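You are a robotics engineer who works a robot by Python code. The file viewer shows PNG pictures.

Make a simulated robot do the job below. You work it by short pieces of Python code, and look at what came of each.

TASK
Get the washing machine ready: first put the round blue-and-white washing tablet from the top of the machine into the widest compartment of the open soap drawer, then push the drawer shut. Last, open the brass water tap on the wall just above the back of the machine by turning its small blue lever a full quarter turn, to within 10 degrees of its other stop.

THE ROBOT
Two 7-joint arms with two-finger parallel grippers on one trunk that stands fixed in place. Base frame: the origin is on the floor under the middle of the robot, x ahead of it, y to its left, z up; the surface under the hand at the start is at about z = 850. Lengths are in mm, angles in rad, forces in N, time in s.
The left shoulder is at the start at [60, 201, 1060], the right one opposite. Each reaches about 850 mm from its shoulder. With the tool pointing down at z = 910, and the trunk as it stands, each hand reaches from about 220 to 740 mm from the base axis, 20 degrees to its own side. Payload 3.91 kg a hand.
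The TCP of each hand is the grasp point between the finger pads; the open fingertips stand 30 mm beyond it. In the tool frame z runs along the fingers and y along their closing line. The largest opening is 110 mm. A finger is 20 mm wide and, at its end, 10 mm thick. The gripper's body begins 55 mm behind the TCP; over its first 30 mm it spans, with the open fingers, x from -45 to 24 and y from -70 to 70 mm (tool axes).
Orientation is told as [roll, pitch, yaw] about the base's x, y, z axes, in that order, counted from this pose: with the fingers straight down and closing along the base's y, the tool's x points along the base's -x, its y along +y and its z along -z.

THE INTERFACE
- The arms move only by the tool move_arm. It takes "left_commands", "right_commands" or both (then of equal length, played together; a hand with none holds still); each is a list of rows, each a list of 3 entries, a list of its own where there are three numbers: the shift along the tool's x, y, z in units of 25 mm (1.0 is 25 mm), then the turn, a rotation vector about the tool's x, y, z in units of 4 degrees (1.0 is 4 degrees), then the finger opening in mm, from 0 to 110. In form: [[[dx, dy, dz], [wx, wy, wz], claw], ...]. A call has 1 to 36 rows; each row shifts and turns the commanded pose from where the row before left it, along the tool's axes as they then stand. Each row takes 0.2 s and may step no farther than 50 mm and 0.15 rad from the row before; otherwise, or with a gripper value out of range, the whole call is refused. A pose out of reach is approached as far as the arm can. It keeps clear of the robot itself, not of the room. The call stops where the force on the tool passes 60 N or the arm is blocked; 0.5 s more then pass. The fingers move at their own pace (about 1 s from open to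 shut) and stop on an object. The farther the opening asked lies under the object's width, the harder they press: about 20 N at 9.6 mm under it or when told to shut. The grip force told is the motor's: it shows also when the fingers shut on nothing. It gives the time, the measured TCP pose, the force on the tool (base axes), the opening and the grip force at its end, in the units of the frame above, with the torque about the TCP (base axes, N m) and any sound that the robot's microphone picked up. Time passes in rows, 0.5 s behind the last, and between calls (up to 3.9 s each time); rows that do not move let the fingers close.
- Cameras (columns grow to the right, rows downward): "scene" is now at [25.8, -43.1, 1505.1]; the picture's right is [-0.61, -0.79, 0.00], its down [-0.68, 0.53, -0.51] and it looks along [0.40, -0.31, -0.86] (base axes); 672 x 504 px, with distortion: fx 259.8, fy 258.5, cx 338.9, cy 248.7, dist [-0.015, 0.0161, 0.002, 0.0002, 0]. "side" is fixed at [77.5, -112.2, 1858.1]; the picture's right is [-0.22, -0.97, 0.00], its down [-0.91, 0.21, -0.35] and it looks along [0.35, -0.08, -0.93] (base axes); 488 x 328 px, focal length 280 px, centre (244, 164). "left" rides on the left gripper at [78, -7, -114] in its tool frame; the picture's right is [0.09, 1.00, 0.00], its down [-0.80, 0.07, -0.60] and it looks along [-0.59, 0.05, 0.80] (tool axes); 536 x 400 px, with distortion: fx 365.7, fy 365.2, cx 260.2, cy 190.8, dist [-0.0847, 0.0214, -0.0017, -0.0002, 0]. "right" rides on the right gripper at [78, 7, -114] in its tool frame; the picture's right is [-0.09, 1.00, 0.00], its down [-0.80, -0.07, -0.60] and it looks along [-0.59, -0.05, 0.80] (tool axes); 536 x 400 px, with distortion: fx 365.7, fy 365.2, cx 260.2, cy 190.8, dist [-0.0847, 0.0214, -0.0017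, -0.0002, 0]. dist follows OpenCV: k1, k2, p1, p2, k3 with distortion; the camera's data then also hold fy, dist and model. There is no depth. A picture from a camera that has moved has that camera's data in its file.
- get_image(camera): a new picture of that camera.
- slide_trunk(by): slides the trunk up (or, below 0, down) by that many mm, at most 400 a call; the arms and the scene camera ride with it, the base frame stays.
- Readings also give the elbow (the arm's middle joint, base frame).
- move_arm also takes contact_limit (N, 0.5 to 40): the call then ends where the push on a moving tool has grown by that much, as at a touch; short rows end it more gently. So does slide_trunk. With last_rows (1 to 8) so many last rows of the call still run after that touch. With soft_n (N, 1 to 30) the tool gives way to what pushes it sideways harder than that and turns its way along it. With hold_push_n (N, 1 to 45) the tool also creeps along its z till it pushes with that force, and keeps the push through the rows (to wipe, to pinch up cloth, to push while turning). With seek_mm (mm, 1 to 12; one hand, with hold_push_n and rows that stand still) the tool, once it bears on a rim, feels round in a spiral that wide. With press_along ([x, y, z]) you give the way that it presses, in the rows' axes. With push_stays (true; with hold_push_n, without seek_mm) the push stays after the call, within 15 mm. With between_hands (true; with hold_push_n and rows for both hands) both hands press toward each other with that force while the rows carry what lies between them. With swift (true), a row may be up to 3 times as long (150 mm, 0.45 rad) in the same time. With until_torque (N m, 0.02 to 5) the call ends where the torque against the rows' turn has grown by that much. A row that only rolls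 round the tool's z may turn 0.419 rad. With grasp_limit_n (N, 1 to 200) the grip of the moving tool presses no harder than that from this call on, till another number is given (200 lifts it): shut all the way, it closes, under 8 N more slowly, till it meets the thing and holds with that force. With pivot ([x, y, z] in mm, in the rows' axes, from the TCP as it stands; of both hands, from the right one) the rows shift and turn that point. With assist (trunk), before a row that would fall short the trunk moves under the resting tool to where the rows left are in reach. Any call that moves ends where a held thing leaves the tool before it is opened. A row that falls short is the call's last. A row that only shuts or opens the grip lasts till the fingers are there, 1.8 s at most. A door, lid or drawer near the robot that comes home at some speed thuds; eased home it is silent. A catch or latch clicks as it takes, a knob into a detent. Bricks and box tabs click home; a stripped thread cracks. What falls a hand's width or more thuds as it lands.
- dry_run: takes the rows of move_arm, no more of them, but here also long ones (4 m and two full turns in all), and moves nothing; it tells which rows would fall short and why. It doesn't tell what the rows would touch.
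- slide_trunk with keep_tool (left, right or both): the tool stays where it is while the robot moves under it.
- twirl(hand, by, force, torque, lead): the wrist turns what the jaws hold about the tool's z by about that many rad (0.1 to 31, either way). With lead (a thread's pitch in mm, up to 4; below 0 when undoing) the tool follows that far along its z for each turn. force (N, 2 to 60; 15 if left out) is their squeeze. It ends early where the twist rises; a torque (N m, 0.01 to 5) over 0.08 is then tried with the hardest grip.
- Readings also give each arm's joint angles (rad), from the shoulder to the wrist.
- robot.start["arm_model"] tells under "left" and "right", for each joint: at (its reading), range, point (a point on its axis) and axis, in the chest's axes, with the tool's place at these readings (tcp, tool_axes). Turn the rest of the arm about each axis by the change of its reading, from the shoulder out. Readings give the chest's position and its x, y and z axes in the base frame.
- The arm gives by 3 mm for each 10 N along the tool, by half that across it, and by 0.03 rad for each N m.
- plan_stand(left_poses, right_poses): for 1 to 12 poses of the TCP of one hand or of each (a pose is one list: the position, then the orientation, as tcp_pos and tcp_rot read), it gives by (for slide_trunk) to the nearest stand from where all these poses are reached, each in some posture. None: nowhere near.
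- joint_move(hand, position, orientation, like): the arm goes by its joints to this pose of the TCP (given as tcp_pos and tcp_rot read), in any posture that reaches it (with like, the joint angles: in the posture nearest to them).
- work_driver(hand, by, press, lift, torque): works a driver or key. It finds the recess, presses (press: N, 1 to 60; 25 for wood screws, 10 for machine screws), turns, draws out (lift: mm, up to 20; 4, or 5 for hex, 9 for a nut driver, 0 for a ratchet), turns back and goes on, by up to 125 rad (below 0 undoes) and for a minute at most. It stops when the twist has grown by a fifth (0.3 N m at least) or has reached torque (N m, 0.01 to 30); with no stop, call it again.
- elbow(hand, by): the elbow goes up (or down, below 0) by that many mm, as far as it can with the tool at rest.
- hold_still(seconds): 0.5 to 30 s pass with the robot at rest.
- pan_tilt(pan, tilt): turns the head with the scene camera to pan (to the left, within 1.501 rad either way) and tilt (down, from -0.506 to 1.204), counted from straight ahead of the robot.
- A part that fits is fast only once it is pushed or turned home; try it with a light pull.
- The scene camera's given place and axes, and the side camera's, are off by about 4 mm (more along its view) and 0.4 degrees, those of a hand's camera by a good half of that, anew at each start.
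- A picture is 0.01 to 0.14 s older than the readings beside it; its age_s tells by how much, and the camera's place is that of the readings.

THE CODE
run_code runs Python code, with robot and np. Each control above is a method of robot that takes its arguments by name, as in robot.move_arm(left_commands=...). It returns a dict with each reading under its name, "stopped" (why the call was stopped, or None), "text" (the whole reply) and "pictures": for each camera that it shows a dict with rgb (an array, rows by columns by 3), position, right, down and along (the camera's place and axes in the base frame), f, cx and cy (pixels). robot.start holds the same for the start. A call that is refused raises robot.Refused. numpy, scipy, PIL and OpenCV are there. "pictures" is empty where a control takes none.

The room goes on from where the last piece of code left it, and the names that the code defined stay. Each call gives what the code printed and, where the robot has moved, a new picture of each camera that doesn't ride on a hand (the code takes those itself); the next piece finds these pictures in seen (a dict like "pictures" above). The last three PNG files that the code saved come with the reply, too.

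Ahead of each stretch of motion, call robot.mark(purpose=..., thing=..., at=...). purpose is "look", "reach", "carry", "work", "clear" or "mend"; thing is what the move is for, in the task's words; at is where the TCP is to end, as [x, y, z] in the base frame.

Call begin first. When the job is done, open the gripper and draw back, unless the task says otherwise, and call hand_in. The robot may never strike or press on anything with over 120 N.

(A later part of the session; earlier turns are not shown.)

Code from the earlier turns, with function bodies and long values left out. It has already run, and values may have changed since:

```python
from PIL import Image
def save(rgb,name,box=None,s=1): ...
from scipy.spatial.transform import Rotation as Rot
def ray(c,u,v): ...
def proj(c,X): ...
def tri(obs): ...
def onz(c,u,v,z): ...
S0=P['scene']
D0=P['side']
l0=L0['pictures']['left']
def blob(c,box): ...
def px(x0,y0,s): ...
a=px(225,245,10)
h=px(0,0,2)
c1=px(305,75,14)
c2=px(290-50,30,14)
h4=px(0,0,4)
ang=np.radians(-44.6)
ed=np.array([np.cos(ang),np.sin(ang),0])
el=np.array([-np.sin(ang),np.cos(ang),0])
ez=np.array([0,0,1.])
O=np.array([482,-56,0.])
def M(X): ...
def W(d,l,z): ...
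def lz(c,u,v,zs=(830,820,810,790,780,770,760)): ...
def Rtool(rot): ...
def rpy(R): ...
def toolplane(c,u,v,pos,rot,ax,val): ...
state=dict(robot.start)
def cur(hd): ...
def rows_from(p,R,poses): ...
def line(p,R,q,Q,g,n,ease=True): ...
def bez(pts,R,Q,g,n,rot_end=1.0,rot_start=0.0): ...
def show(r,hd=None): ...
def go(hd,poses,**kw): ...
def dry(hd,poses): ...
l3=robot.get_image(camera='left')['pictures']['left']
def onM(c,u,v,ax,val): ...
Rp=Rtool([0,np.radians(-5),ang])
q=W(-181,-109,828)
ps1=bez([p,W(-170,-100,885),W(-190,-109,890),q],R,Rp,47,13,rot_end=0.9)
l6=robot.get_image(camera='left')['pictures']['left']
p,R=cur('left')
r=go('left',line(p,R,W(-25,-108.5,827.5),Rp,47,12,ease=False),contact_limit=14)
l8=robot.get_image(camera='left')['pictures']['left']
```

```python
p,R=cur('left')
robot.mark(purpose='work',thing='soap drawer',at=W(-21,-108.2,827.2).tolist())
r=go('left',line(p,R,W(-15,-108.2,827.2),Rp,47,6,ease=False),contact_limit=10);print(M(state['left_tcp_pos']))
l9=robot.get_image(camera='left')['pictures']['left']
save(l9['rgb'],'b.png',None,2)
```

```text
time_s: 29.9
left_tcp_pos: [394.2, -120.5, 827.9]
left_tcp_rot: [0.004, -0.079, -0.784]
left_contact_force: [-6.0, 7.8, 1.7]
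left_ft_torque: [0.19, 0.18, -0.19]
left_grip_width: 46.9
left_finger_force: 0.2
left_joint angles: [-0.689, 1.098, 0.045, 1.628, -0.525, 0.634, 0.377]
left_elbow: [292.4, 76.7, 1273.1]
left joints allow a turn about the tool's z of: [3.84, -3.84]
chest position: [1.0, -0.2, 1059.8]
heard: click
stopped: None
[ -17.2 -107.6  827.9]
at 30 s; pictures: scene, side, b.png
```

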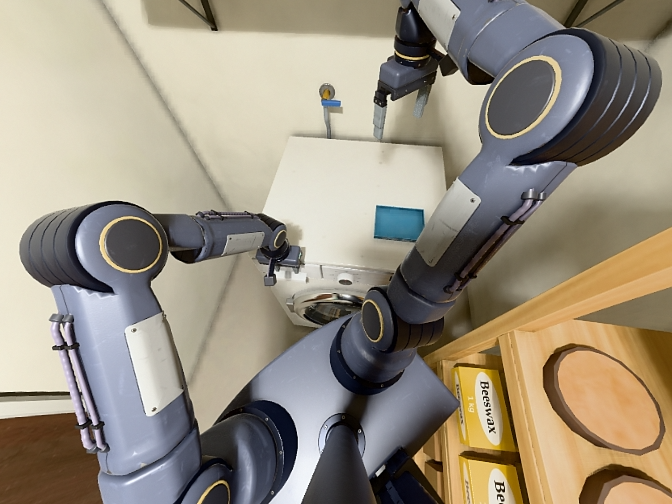

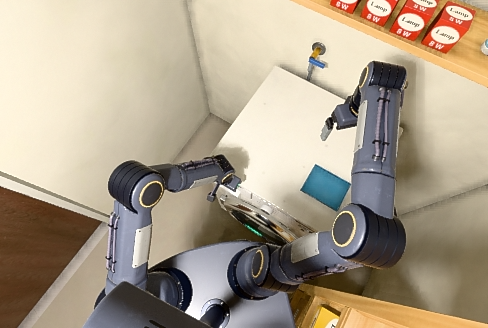

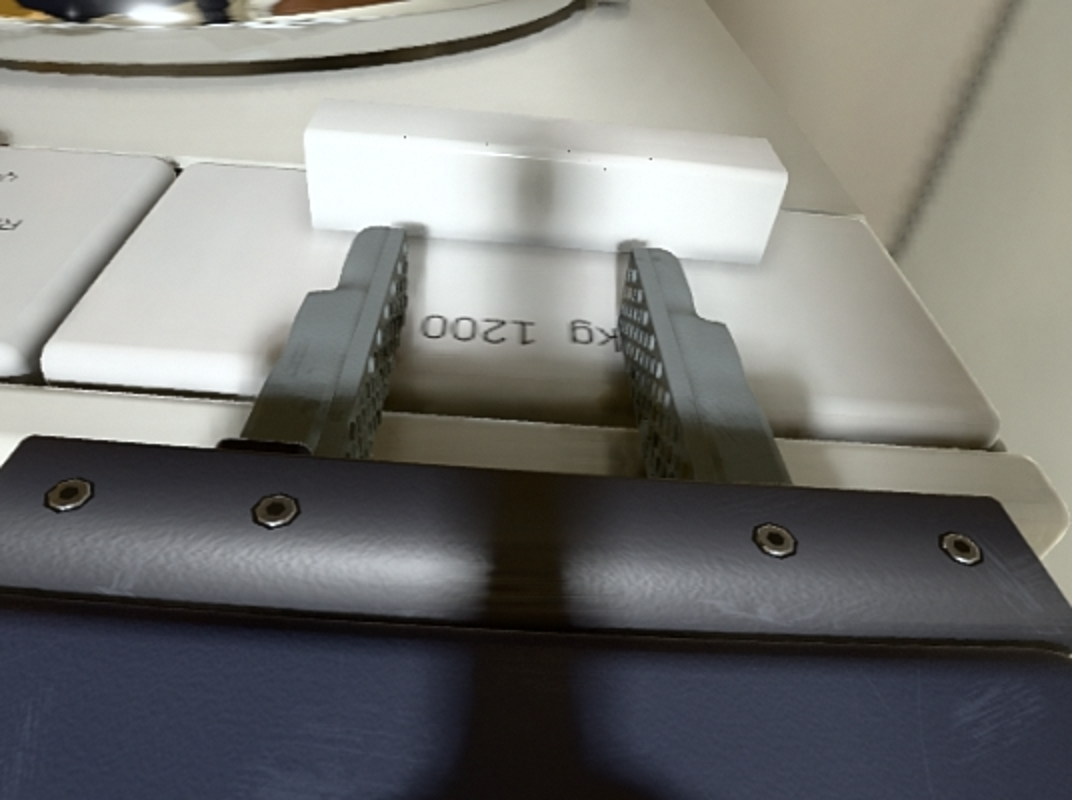

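```python
p,R=cur('left')
q=W(-95,-70,925)
robot.mark(purpose='clear',thing='soap drawer',at=q.tolist())
r=go('left',bez([p,W(-75,-107,835),q],R,Rp,47,8))
def Rtap(th):
    # th: roll about the tool's z from the pose with the camera below
    x=-ez;z=ed;y=np.cross(z,x)
    return np.stack([x,y,z],1)@Rot.from_rotvec([0,0,th]).as_matrix()
print([M(x) for x in ([788.4,-572.1,1012.3],[745.5,-519.5,1011.7],[700.4,-562.9,1014.3],[745.6,-528.6,1019.])])
for s in (1,-1):
    print(s,'camera side l:',Rtap(s*np.pi/2)[:,0]@el)
    for t in (1,-1):
        ps=[(W(430,-180,1012),Rtap(s*np.pi/2),50),(W(490,-180,1012),Rtap(s*np.pi/2),50),(W(490,-171,1012-t*21),Rtap(s*np.pi/2+t*np.pi/4),50),(W(490,-150,1012-t*30),Rtap(s*np.pi/2+t*np.pi/2),50)]
        dry('right',ps)
S1=robot.get_image(camera='scene')['pictures']['scene']
save(S1['rgb'],'a.png',(235,225,405,335),6)
```

```text
time_s: 31.9
left_tcp_pos: [367.3, -38.8, 923.2]
left_tcp_rot: [-0.005, -0.103, -0.776]
left_contact_force: [0.6, 0.4, 0.8]
left_ft_torque: [0.02, -0.01, 0.0]
left_grip_width: 47.2
left_finger_force: 0.0
left_joint angles: [-0.597, 0.707, 0.103, 1.916, -0.511, 0.705, 0.312]
left_elbow: [245.2, 175.4, 1341.0]
left joints allow a turn about the tool's z of: [3.84, -4.014]
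chest position: [1.5, -0.6, 1060.1]
stopped: None
[array([ 580.5, -152.3, 1012.3]), array([ 513.1, -145. , 1011.7]), array([ 511.4, -207.6, 1014.3]), array([ 519.5, -151.4, 1019. ])]
1 camera side l: 1.0
every row is in reach
every row is in reach
-1 camera side l: -1.0
every row is in reach
every row is in reach
at 32 s; pictures: scene, side, a.png
```

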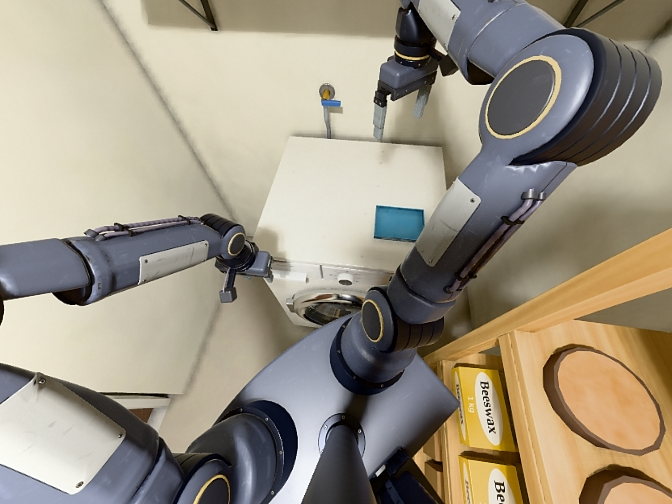

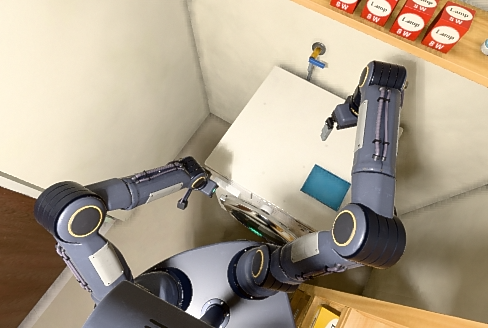

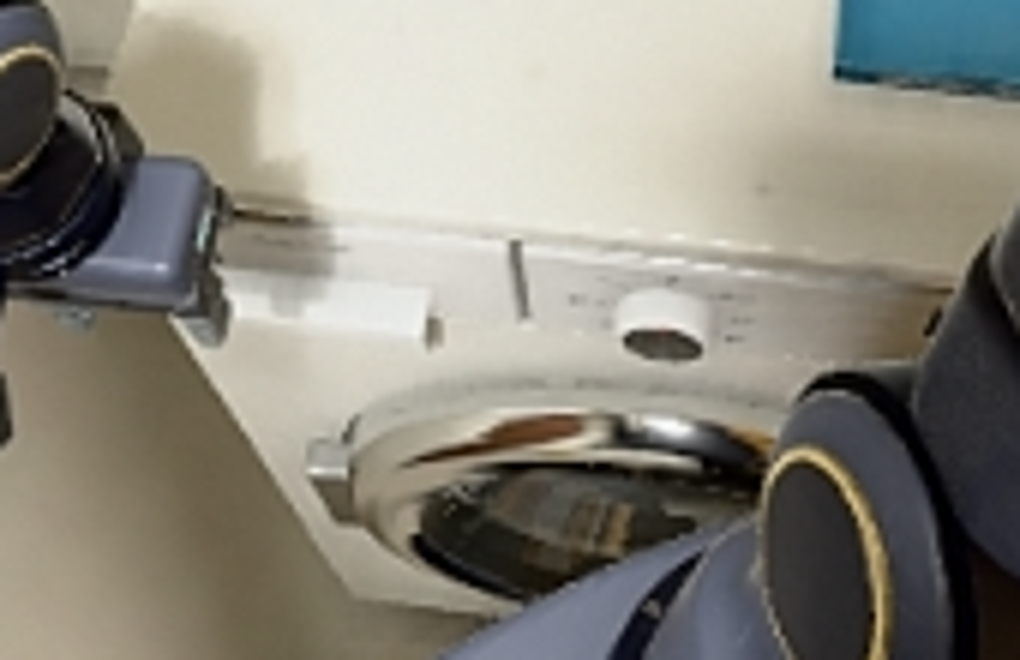

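```python
p,R=cur('right')
Rt=Rtap(-np.pi/2)
print(np.degrees(Rot.from_matrix(R.T@Rt).magnitude()))
q=W(435,-176,1013)
robot.mark(purpose='reach',thing='blue lever of the water tap',at=W(488,-176,1013).tolist())
r=go('right',bez([p,W(330,-215,1030),q],R,Rt,50,20));print(M(state['right_tcp_pos']))
r1=robot.get_image(camera='right')['pictures']['right']
save(r1['rgb'],'a.png',None,2)
```

```text
98.64264386361226
time_s: 37.0
right_tcp_pos: [666.9, -487.3, 1013.5]
right_tcp_rot: [-1.571, -0.004, 0.79]
right_contact_force: [-0.2, 0.1, 0.4]
right_ft_torque: [-0.04, -0.03, 0.06]
right_grip_width: 49.5
right_finger_force: 0.0
right_joint angles: [0.178, 0.867, -0.204, 1.473, -2.597, 1.03, 1.073]
right_elbow: [314.8, -319.1, 1250.8]
right joints allow a turn about the tool's z of: [2.269, -3.491]
chest position: [2.1, -1.6, 1059.2]
stopped: None
[ 434.5 -177.3 1013.5]
at 37 s; pictures: scene, side, a.png
```

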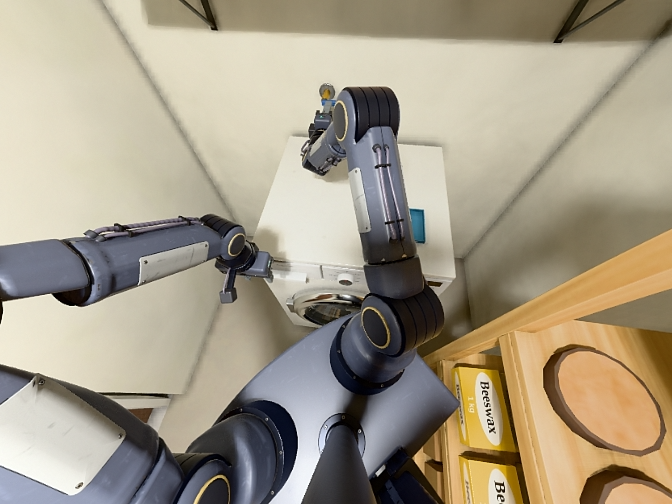

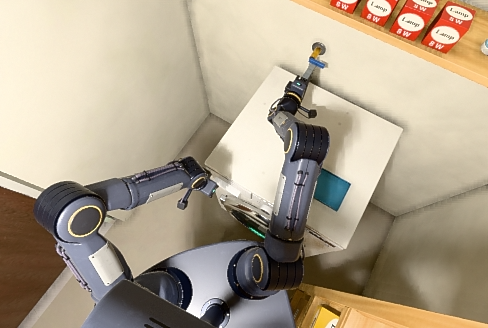

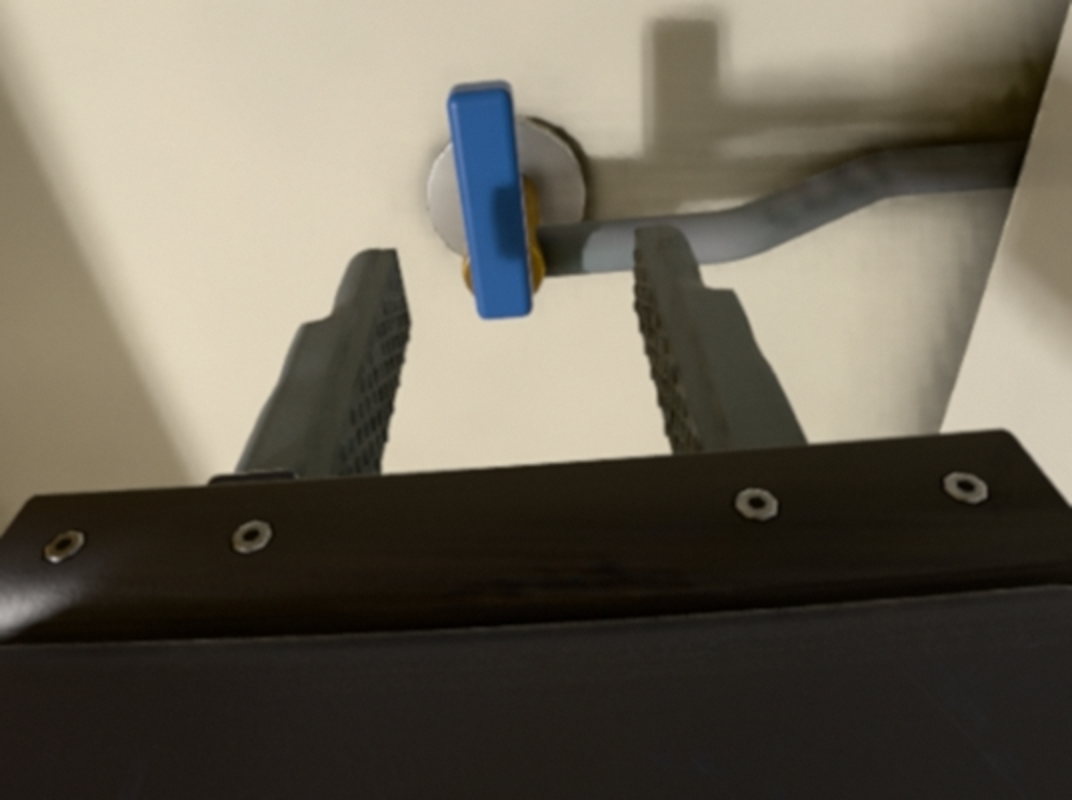

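```python
def avg(cam,n=6):
    cs=[robot.get_image(camera=cam)['pictures'][cam] for _ in range(n)]
    c=dict(cs[0]);c['rgb']=np.mean([x['rgb'] for x in cs],0).round().astype(np.uint8);return c
r1=avg('right');S2=avg('scene');D2=avg('side')
g=lambda im:(255*(im/255.)**0.7).astype(np.uint8)
save(g(r1['rgb']),'a.png',(190,30,330,170),7)
A=Image.fromarray(S2['rgb']).crop((300,75,350,145)).resize((700,980),Image.BICUBIC)
B=Image.fromarray(D2['rgb']).crop((280,35,330,105)).resize((700,980),Image.BICUBIC)
im=Image.new('RGB',(1400,980));im.paste(A,(0,0));im.paste(B,(700,0))
from PIL import ImageDraw
dr=ImageDraw.Draw(im)
p,R=cur('right')
for c,(x0,y0) in [(S2,(300,75)),(D2,(230,35))]:
    for sx in(-1,1):
        for y in (-34,-25,25):
            u,v=proj(c,p+R@np.array([sx*10,y,30]))[0];X,Y=(u+.5-x0)*14,(v+.5-y0)*14
            dr.ellipse([X-3,Y-3,X+3,Y+3],fill='red')
im.save('b.png')
for p_ in [(397,249),(635,228),(411,322),(635,302)]:
    print(p_,toolplane(r1,*h(*p_),state['right_tcp_pos'],state['right_tcp_rot'],2,30))
for n,pp,qq,rr in [('rose',(308,235),(1105,258),(507,192)),('lever L',(232,388),(972,418),(504,312)),('lever R',(498,400),(1178,512),(480,88))]:
    for obs in ([(S0,*c1(*pp)),(r1,*h(*rr))],[(D0,*c2(*qq)),(r1,*h(*rr))]):
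        X,e=tri(obs);print(n,M(X),e)
for d_ in (500,505,510,515):
    print(d_,[onM(r1,*h(*p_),0,d_) for p_ in [(448,98),(512,91),(480,320),(532,315)]])
print([onM(r1,*h(*p_),0,580) for p_ in [(427,195),(585,185),(507,115)]])
print([onM(r1,*h(*p_),0,535) for p_ in [(462,272),(545,268),(600,222),(600,273)]])
```

```text
(397, 249) [  9.9 -26.   30. ]
(635, 228) [10.4 25.2 30. ]
(411, 322) [ -8.7 -26.2  30. ]
(635, 302) [-7.9 25.3 30. ]
rose [ 565.6 -158.1 1020.3] [0.1, 0.1]
rose [ 573.5 -152.6 1020.4] [2.2, 2.2]
lever L [ 497.1 -150.2 1020.8] [0.2, 0.2]
lever L [ 504.6 -145.1 1021.3] [0.5, 0.5]
lever R [ 500.  -211.5 1020.5] [1.1, 1.1]
lever R [ 506.3 -206.8 1020.6] [2.0, 2.0]
500 [array([ 500. , -208.8, 1028.2]), array([ 500. , -209. , 1012.8]), array([ 500. , -146.3, 1028.1]), array([ 500. , -146.6, 1013.2])]
505 [array([ 505. , -207.6, 1028.8]), array([ 505. , -207.8, 1013. ]), array([ 505. , -143.3, 1028.8]), array([ 505. , -143.6, 1013.3])]
510 [array([ 510. , -206.3, 1029.4]), array([ 510. , -206.5, 1013.1]), array([ 510. , -140.3, 1029.4]), array([ 510. , -140.6, 1013.5])]
515 [array([ 515., -205., 1030.]), array([ 515. , -205.2, 1013.3]), array([ 515. , -137.3, 1030. ]), array([ 515. , -137.6, 1013.7])]
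[array([ 580. , -154. , 1050.9]), array([ 580. , -152.5,  992.1]), array([ 580. , -180.6, 1018.2])]
[array([ 535., -144., 1036.]), array([ 535. , -143. , 1008.8]), array([ 535. , -157.7,  990.4]), array([ 535. , -139.6,  990.9])]
at 37 s; pictures: a.png, b.png
```

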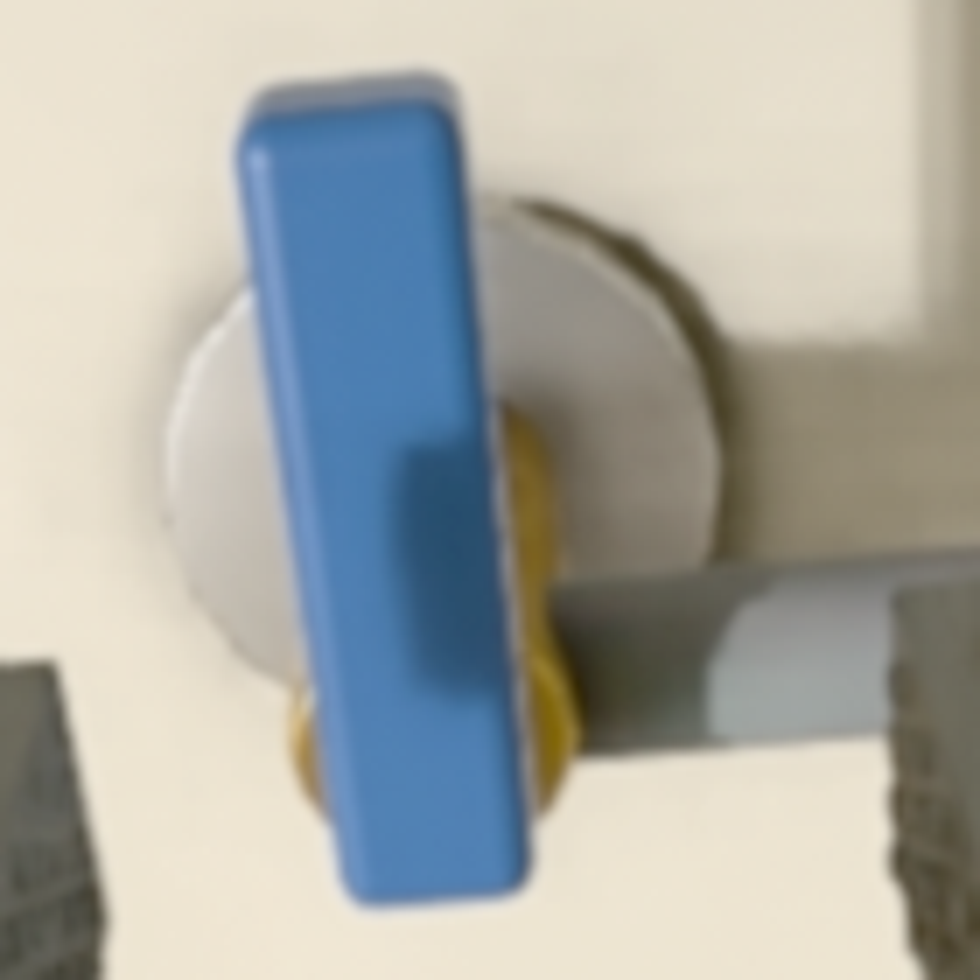

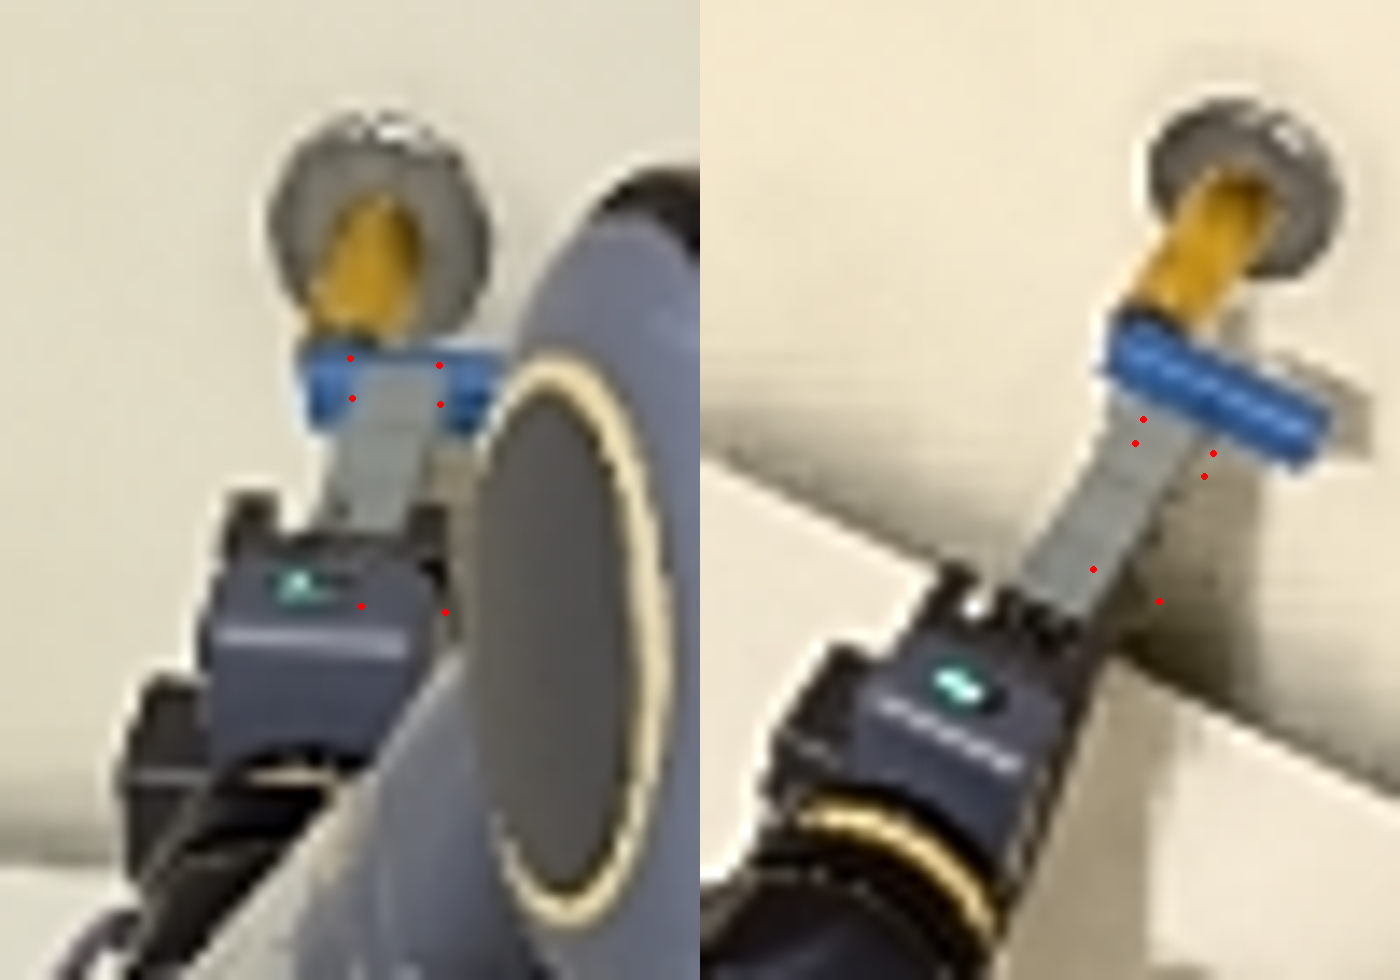

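```python
oS=np.array([7,3])/14;oD=np.array([-28,-22])/14
for n,pp,qq,rr in [('rose',(308,240),(1102,265),(507,190)),('lever L front',(237,400),(966,432),(506,317)),('lever R front',(496,412),(1170,525),(480,92))]:
    o1=(S0,*(np.array(c1(*pp))-oS));o2=(D0,*(np.array(c2(*qq))-oD));o3=(r1,*h(*rr))
    for obs in ([o1,o3],[o2,o3],[o1,o2,o3]):
        X,e=tri(obs);print(n,M(X),e)
print('lever back top',onM(S0,*(np.array(c1(400,352))-oS),2,1028.5),onM(D0,*(np.array(c2(1100,438))-oD),2,1028.5))
print('lever front bottom',onM(S0,*(np.array(c1(400,436))-oS),2,1013),onM(D0,*(np.array(c2(1070,497))-oD),2,1013))
print('hub',onM(S0,*(np.array(c1(268,338))-oS),2,1029),onM(D0,*(np.array(c2(1008,385))-oD),2,1029))
print('brass front top',onM(S0,*(np.array(c1(275,325))-oS),2,1033),onM(D0,*(np.array(c2(1020,372))-oD),2,1033))
print(S0['position'],S2['position'])
```

```text
rose [ 566.3 -157.4 1019.9] [1.1, 1.1]
rose [ 566.4 -159.8 1020.4] [1.2, 1.2]
rose [ 566.6 -158.5 1020. ] [2.3, 2.4, 0.3]
lever L front [ 494.5 -150.1 1020.2] [0.2, 0.2]
lever L front [ 495.1 -152.8 1020.8] [2.8, 2.8]
lever L front [ 495.3 -151.7 1020.5] [1.7, 3.7, 2.0]
lever R front [ 497.  -210.6 1020.2] [0.3, 0.3]
lever R front [ 497.7 -212.2 1020.3] [2.1, 2.1]
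lever R front [ 497.8 -211.8 1020.2] [1.0, 2.6, 1.6]
lever back top [ 504.6 -187.5 1028.5] [ 507.  -187.4 1028.5]
lever front bottom [ 496.9 -188.2 1013. ] [ 499.3 -186.7 1013. ]
hub [ 505.7 -156.3 1029. ] [ 509.4 -159.1 1029. ]
brass front top [ 504.2 -158.4 1033. ] [ 511.3 -160.7 1033. ]
[  25.8  -43.1 1505.1] [  27.   -42.8 1505.4]
at 37 s; pictures: none, as the robot has not moved
```

```python
p,R=cur('right')
q=W(478,-186,1020.2)
robot.mark(purpose='reach',thing='blue lever of the water tap',at=q.tolist())
r=go('right',bez([p,W(452,-186,1020.2),q],R,Rt,34,7));print(M(state['right_tcp_pos']))
r2=avg('right',3)
save(r2['rgb'],'a.png',None,2)
```

```text
time_s: 38.7
right_tcp_pos: [691.6, -523.9, 1018.1]
right_tcp_rot: [-1.569, 0.005, 0.79]
right_contact_force: [0.2, -0.5, 0.2]
right_ft_torque: [-0.02, -0.03, 0.0]
right_grip_width: 33.7
right_finger_force: 0.0
right_joint angles: [0.229, 0.911, -0.218, 1.304, -2.604, 0.901, 1.042]
right_elbow: [317.6, -329.0, 1232.6]
right joints allow a turn about the tool's z of: [2.443, -3.84]
chest position: [2.3, -1.7, 1059.2]
stopped: None
[ 477.8 -186.  1018.1]
at 39 s; pictures: scene, side, a.png
```

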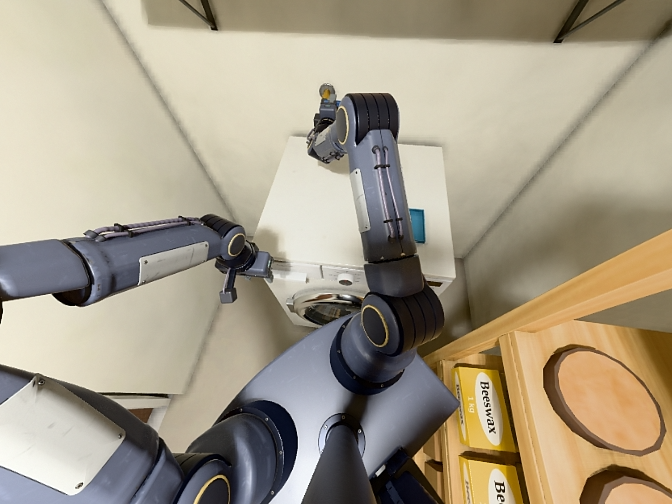

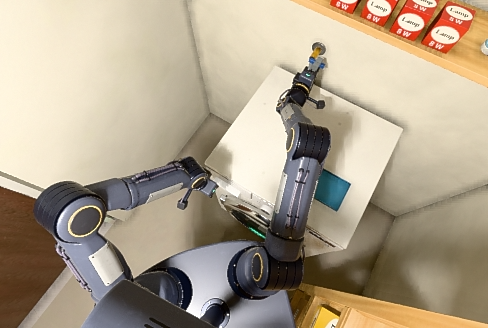

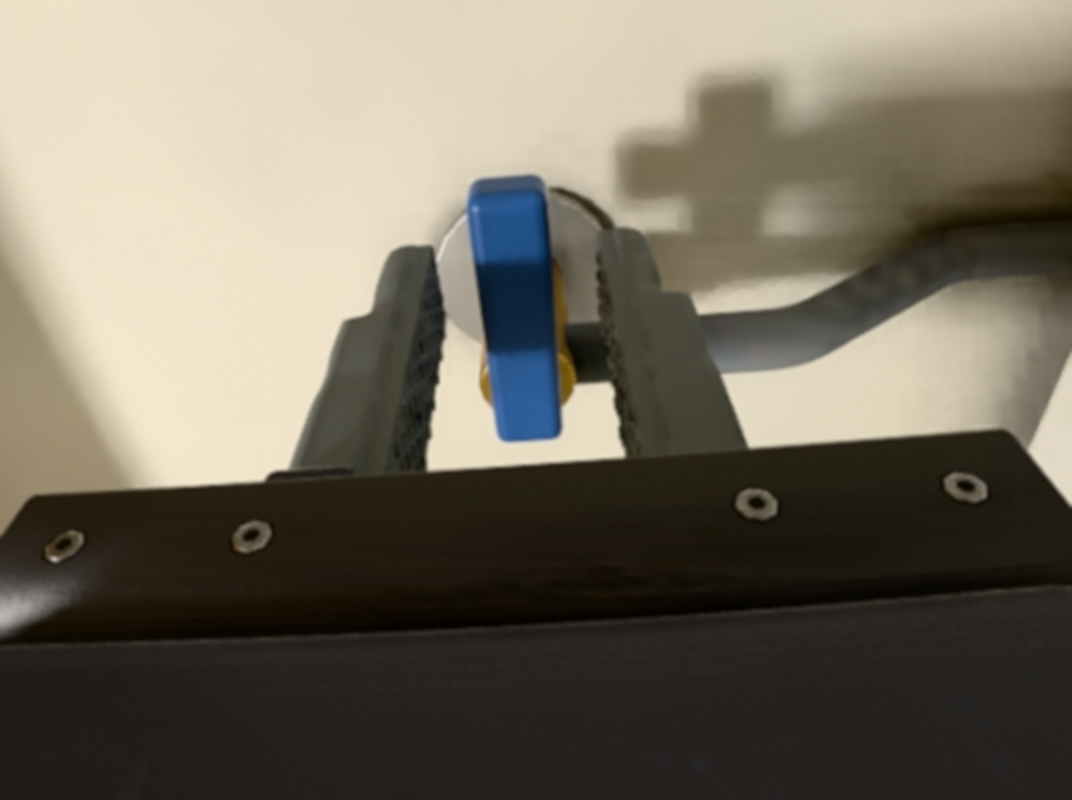

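```python
def edges(c,d_,rows):
    im=c['rgb'].astype(float);s=im[...,2]-im[...,0];out=[]
    for v in rows:
        row=s[v,200:320];hi=np.percentile(row,95);lo=-15;th=(hi*0.8+lo)/2
        idx=np.nonzero(row>th)[0];i,j=idx[0],idx[-1]
        u0=i-1+(th-row[i-1])/(row[i]-row[i-1])+200;u1=j+(row[j]-th)/(row[j]-row[j+1])+200
        o,ra=ray(c,u0,v);o,rb=ray(c,u1,v)
        f=lambda r_:(o+r_*(d_-(o-O)@ed)/(r_@ed))[2]
        out.append((f(ra),f(rb)))
    return np.mean(out,0)
for d_ in (490,495,500,505):
    e1=edges(r1,d_,range(52,88));e2=edges(r2,d_,range(102,128))
    print(d_,e1,e1[0]-e1[1],e2,e2[0]-e2[1],'| L end',onM(r1,*h(506,318),0,d_)[1],onM(r2,*h(531,440),0,d_)[1],'| R end',onM(r1,*h(480,89),0,d_)[1],onM(r2,*h(508,190),0,d_)[1])
for pa,pb in [((503,270),(528,380)),((507,190),(530,268)),((700,238),(765,340))]:
    X,e=tri([(r1,*h(*pa)),(r2,*h(*pb))]);print(M(X),e)
D3=avg('side')
save(D3['rgb'],'a.png',(290,35,340,95),16)
```

```text
490 [1027.474 1012.775] 14.698548065619207 [1028.573 1014.355] 14.218079790415004 | L end -152.4 -155.1 | R end -212.7 -213.7
495 [1028.099 1012.966] 15.132387722160956 [1029.138 1014.349] 14.789504901223154 | L end -149.3 -150.8 | R end -211.4 -211.7
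500 [1028.724 1013.157] 15.56622737870191 [1029.704 1014.343] 15.360930012031076 | L end -146.3 -146.4 | R end -210.2 -209.8
505 [1029.349 1013.348] 16.000067035241955 [1030.27  1014.337] 15.93235512283934 | L end -143.3 -142.1 | R end -209.0 -207.8
[ 514.  -154.3 1021.3] [0.4, 0.4]
[ 566.3 -158.5 1020.3] [0.0, 0.0]
[ 519.7 -157.3  961.6] [0.5, 0.5]
at 39 s; pictures: a.png
```

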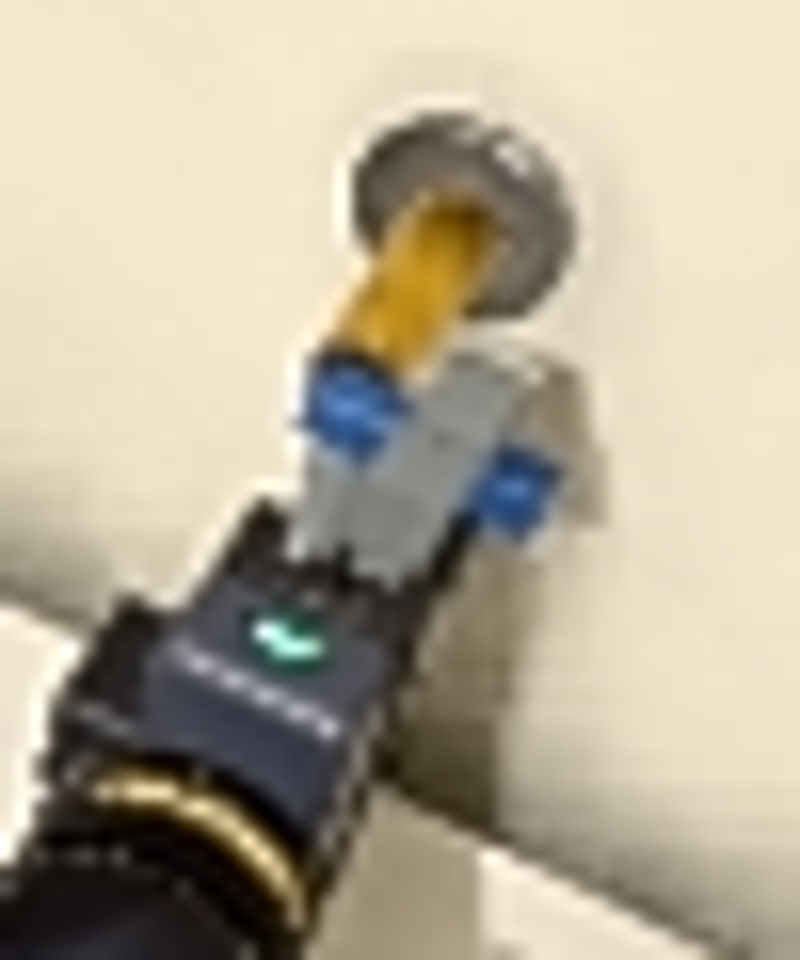

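```python
p,R=cur('right')
q=W(480,-186,1020.6)
robot.mark(purpose='reach',thing='blue lever of the water tap',at=q.tolist())
r=go('right',[(q,Rt,28),(q,Rt,0)],grasp_limit_n=25);print(M(state['right_tcp_pos']))
p,R=cur('right')
hub=W(M(p)[0],-155.7,1020.8)
robot.mark(purpose='work',thing='blue lever of the water tap',at=W(480,-155.7,1051).tolist())
piv=R.T@(hub-p);print(piv)
r=robot.move_arm(right_commands=[[[0,0,0],[0,0,-0.35],0]]*7,pivot=piv.tolist(),until_torque=0.6)
state.update(r);show(r,'right');print(M(state['right_tcp_pos']))
r3=avg('right',2)
save(r3['rgb'],'a.png',None,2)
```

```text
time_s: 39.6
right_tcp_pos: [692.6, -524.2, 1019.8]
right_tcp_rot: [-1.57, 0.004, 0.798]
right_contact_force: [-1.1, 1.2, -1.2]
right_ft_torque: [-0.03, 0.11, -0.03]
right_grip_width: 16.0
right_finger_force: 19.9
right_joint angles: [0.232, 0.911, -0.216, 1.302, -2.616, 0.895, 1.051]
right_elbow: [319.6, -330.0, 1234.7]
right joints allow a turn about the tool's z of: [2.443, -4.189]
chest position: [2.6, -1.9, 1059.1]
stopped: None
[ 478.7 -185.5 1019.8]
[-29.792  -1.119   0.166]
time_s: 41.3
right_tcp_pos: [693.2, -525.2, 1024.6]
right_tcp_rot: [-1.567, 0.173, 0.8]
right_contact_force: [-0.9, 2.0, -7.4]
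right_ft_torque: [-0.05, 0.15, 0.14]
right_grip_width: 15.5
right_finger_force: 20.1
right_joint angles: [0.197, 0.904, -0.271, 1.304, -2.595, 0.871, 0.901]
right_elbow: [321.5, -319.7, 1237.5]
right joints allow a turn about the tool's z of: [2.618, -4.189]
chest position: [2.6, -1.3, 1060.4]
stopped: None
[ 479.8 -185.8 1024.6]
at 41 s; pictures: scene, side, a.png
```

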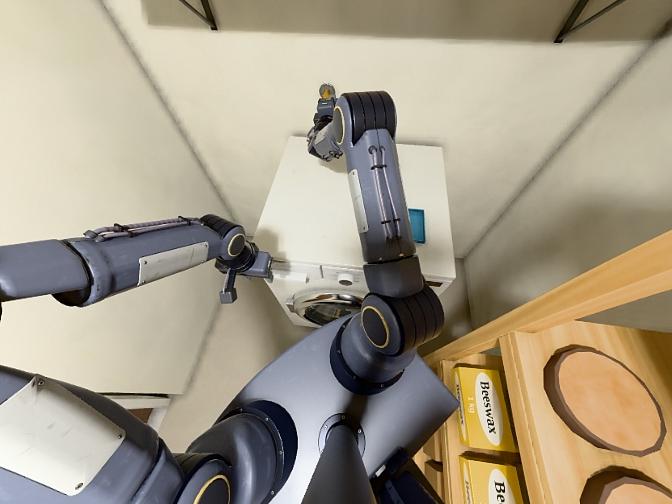

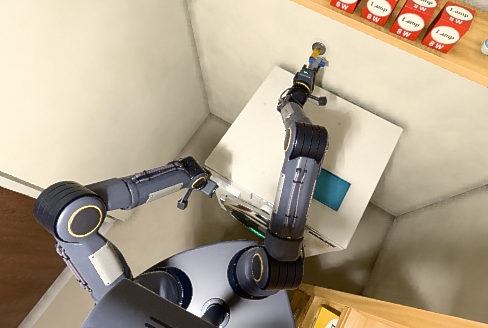

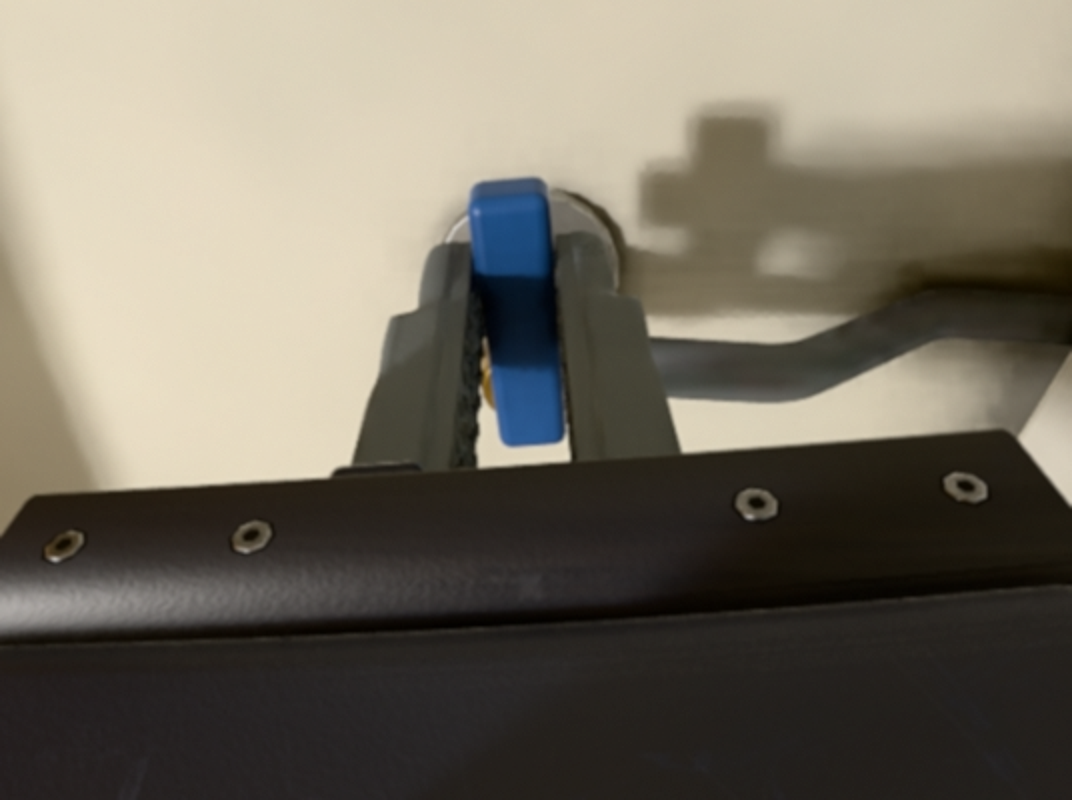

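```python
robot.mark(purpose='work',thing='blue lever of the water tap',at=W(480,-155.7,1051).tolist())
steps=[2,4]+[6]*10+[4,3,2,1.5,1.2,1,1,1,0.8];print(sum(steps))
r=robot.move_arm(right_commands=[[[0,0,0],[0,0,-s/4],0] for s in steps],pivot=piv.tolist(),until_torque=0.5)
state.update(r);show(r,'right');p,R=cur('right');print(M(p),'hand angle',np.degrees(np.arctan2(R[2,0],-R[:,0]@el)))
r4=avg('right',2)
save(r4['rgb'],'a.png',None,2)
```

```text
81.5
time_s: 45.5
right_tcp_pos: [714.6, -502.9, 1050.8]
right_tcp_rot: [0.25, 1.559, 2.613]
right_contact_force: [3.1, 2.3, -12.7]
right_ft_torque: [0.56, -0.12, -0.2]
right_grip_width: 15.5
right_finger_force: 20.1
right_joint angles: [-0.08, 0.991, -0.691, 1.241, -2.361, 0.689, -0.393]
right_elbow: [342.4, -244.8, 1242.2]
right joints allow a turn about the tool's z of: [4.189, -2.269]
chest position: [4.5, -1.1, 1059.6]
stopped: None
[ 479.4 -154.9 1050.8] hand angle 90.16710746774342
at 46 s; pictures: scene, side, a.png
```

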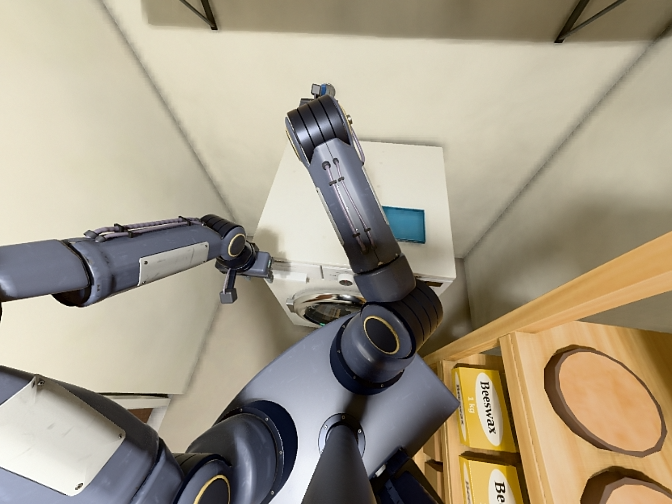

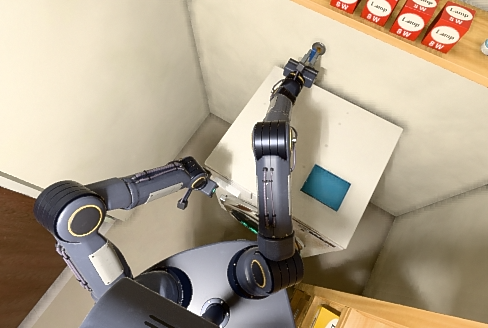

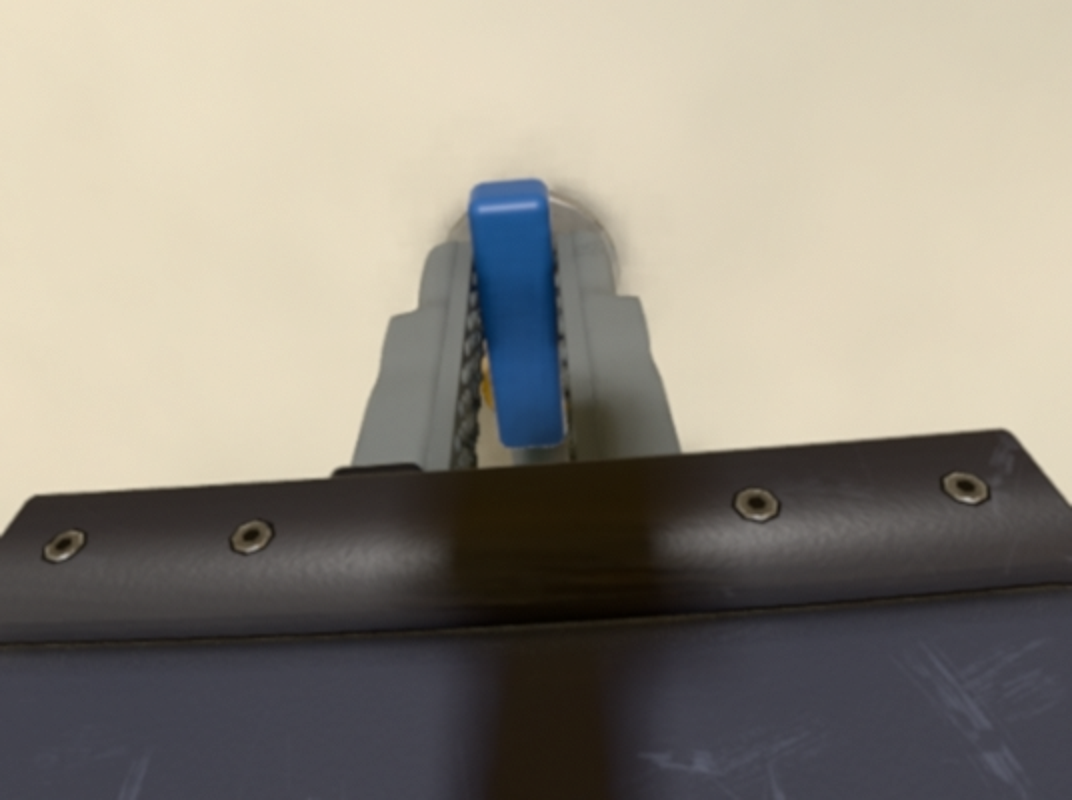

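```python
p,R=cur('right')
q=p-ed*100+ez*10
robot.mark(purpose='clear',thing='blue lever of the water tap',at=q.tolist())
r=go('right',[(p,R,55)]+line(p,R,q,R,55,8))
r5=avg('right',3)
save(r5['rgb'],'a.png',None,2)
im=r5['rgb'].astype(int);m=((im[...,2]-im[...,0])>45);m[220:]=0
ys=np.nonzero(m.sum(1)>8)[0]
pts=np.array([onM(r5,np.nonzero(m[v])[0].mean(),v,0,500) for v in ys[8:-5]])
k=np.polyfit(pts[:,2],pts[:,1],1)[0];print('lever angle from level',90+np.degrees(np.arctan(k)),pts[0],pts[-1])
lf=robot.get_image(camera='left')['pictures']['left'];save(lf['rgb'],'b.png',None,2)
```

```text
time_s: 49.5
right_tcp_pos: [643.8, -433.0, 1062.3]
right_tcp_rot: [1.515, 1.55, -2.397]
right_contact_force: [0.1, 0.4, 0.0]
right_ft_torque: [0.0, 0.02, 0.04]
right_grip_width: 54.8
right_finger_force: 0.1
right_joint angles: [-0.288, 0.838, -0.703, 1.646, -2.395, 0.909, -0.349]
right_elbow: [301.9, -212.1, 1297.1]
right joints allow a turn about the tool's z of: [4.189, -2.094]
chest position: [2.2, -1.0, 1059.1]
stopped: None
lever angle from level 89.74210321602996 [ 500.  -152.2 1069.4] [ 500.  -152.1 1014.1]
at 49 s; pictures: scene, side, a.png, b.png
```

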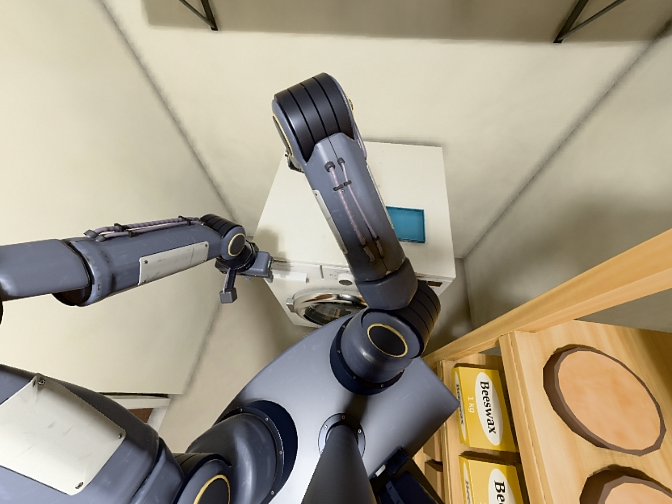

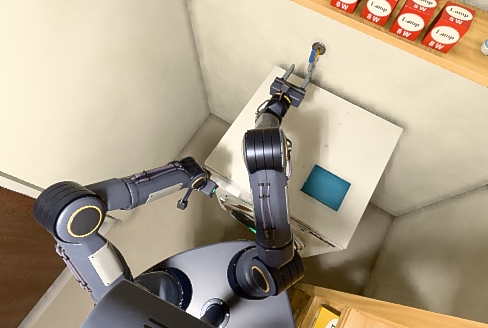

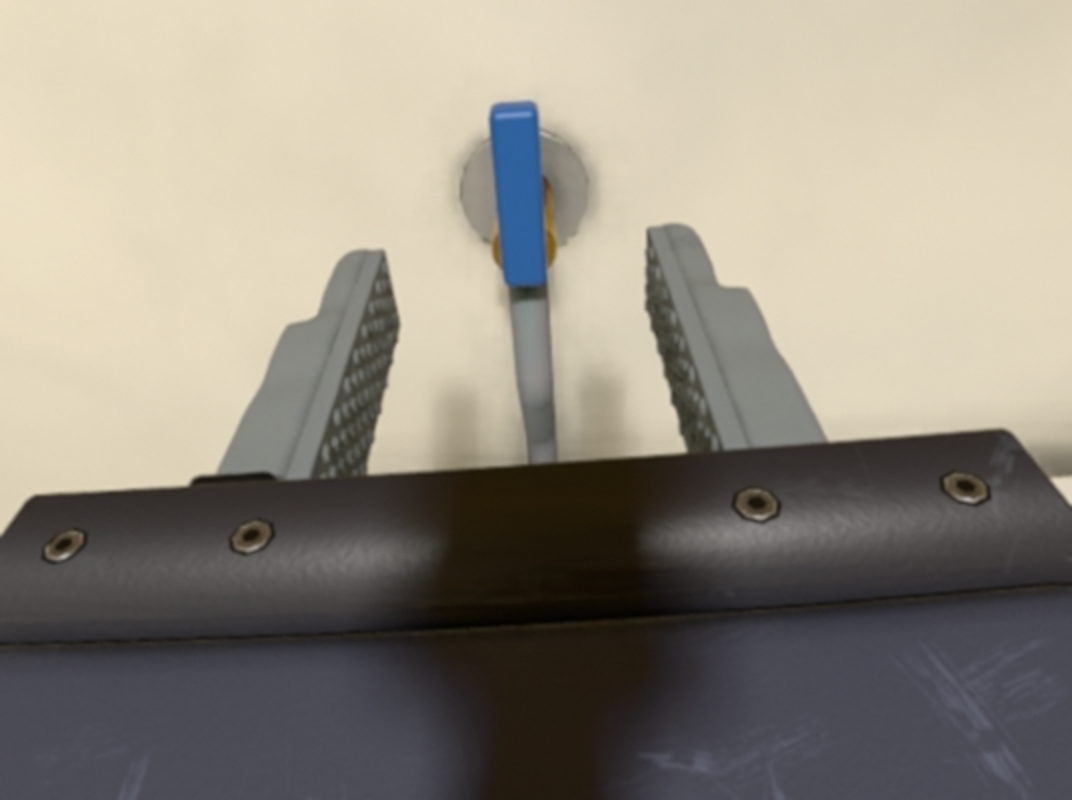

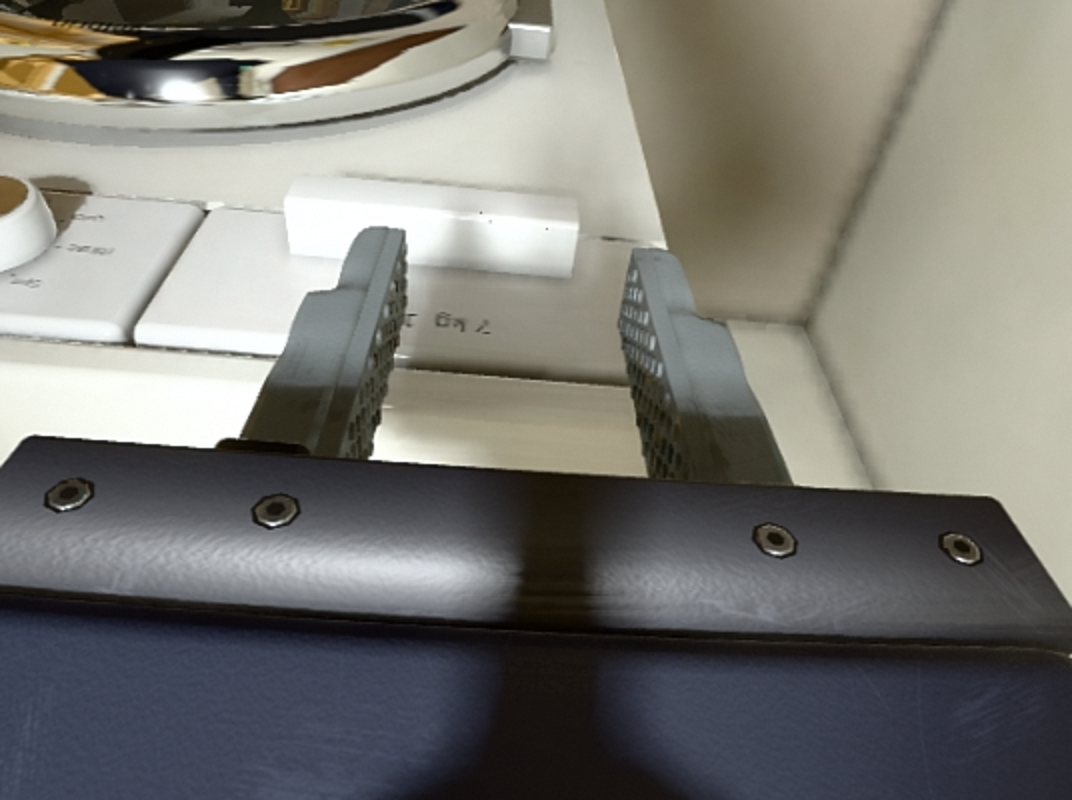

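Request:
hand_in()

```text
Handed in.
```

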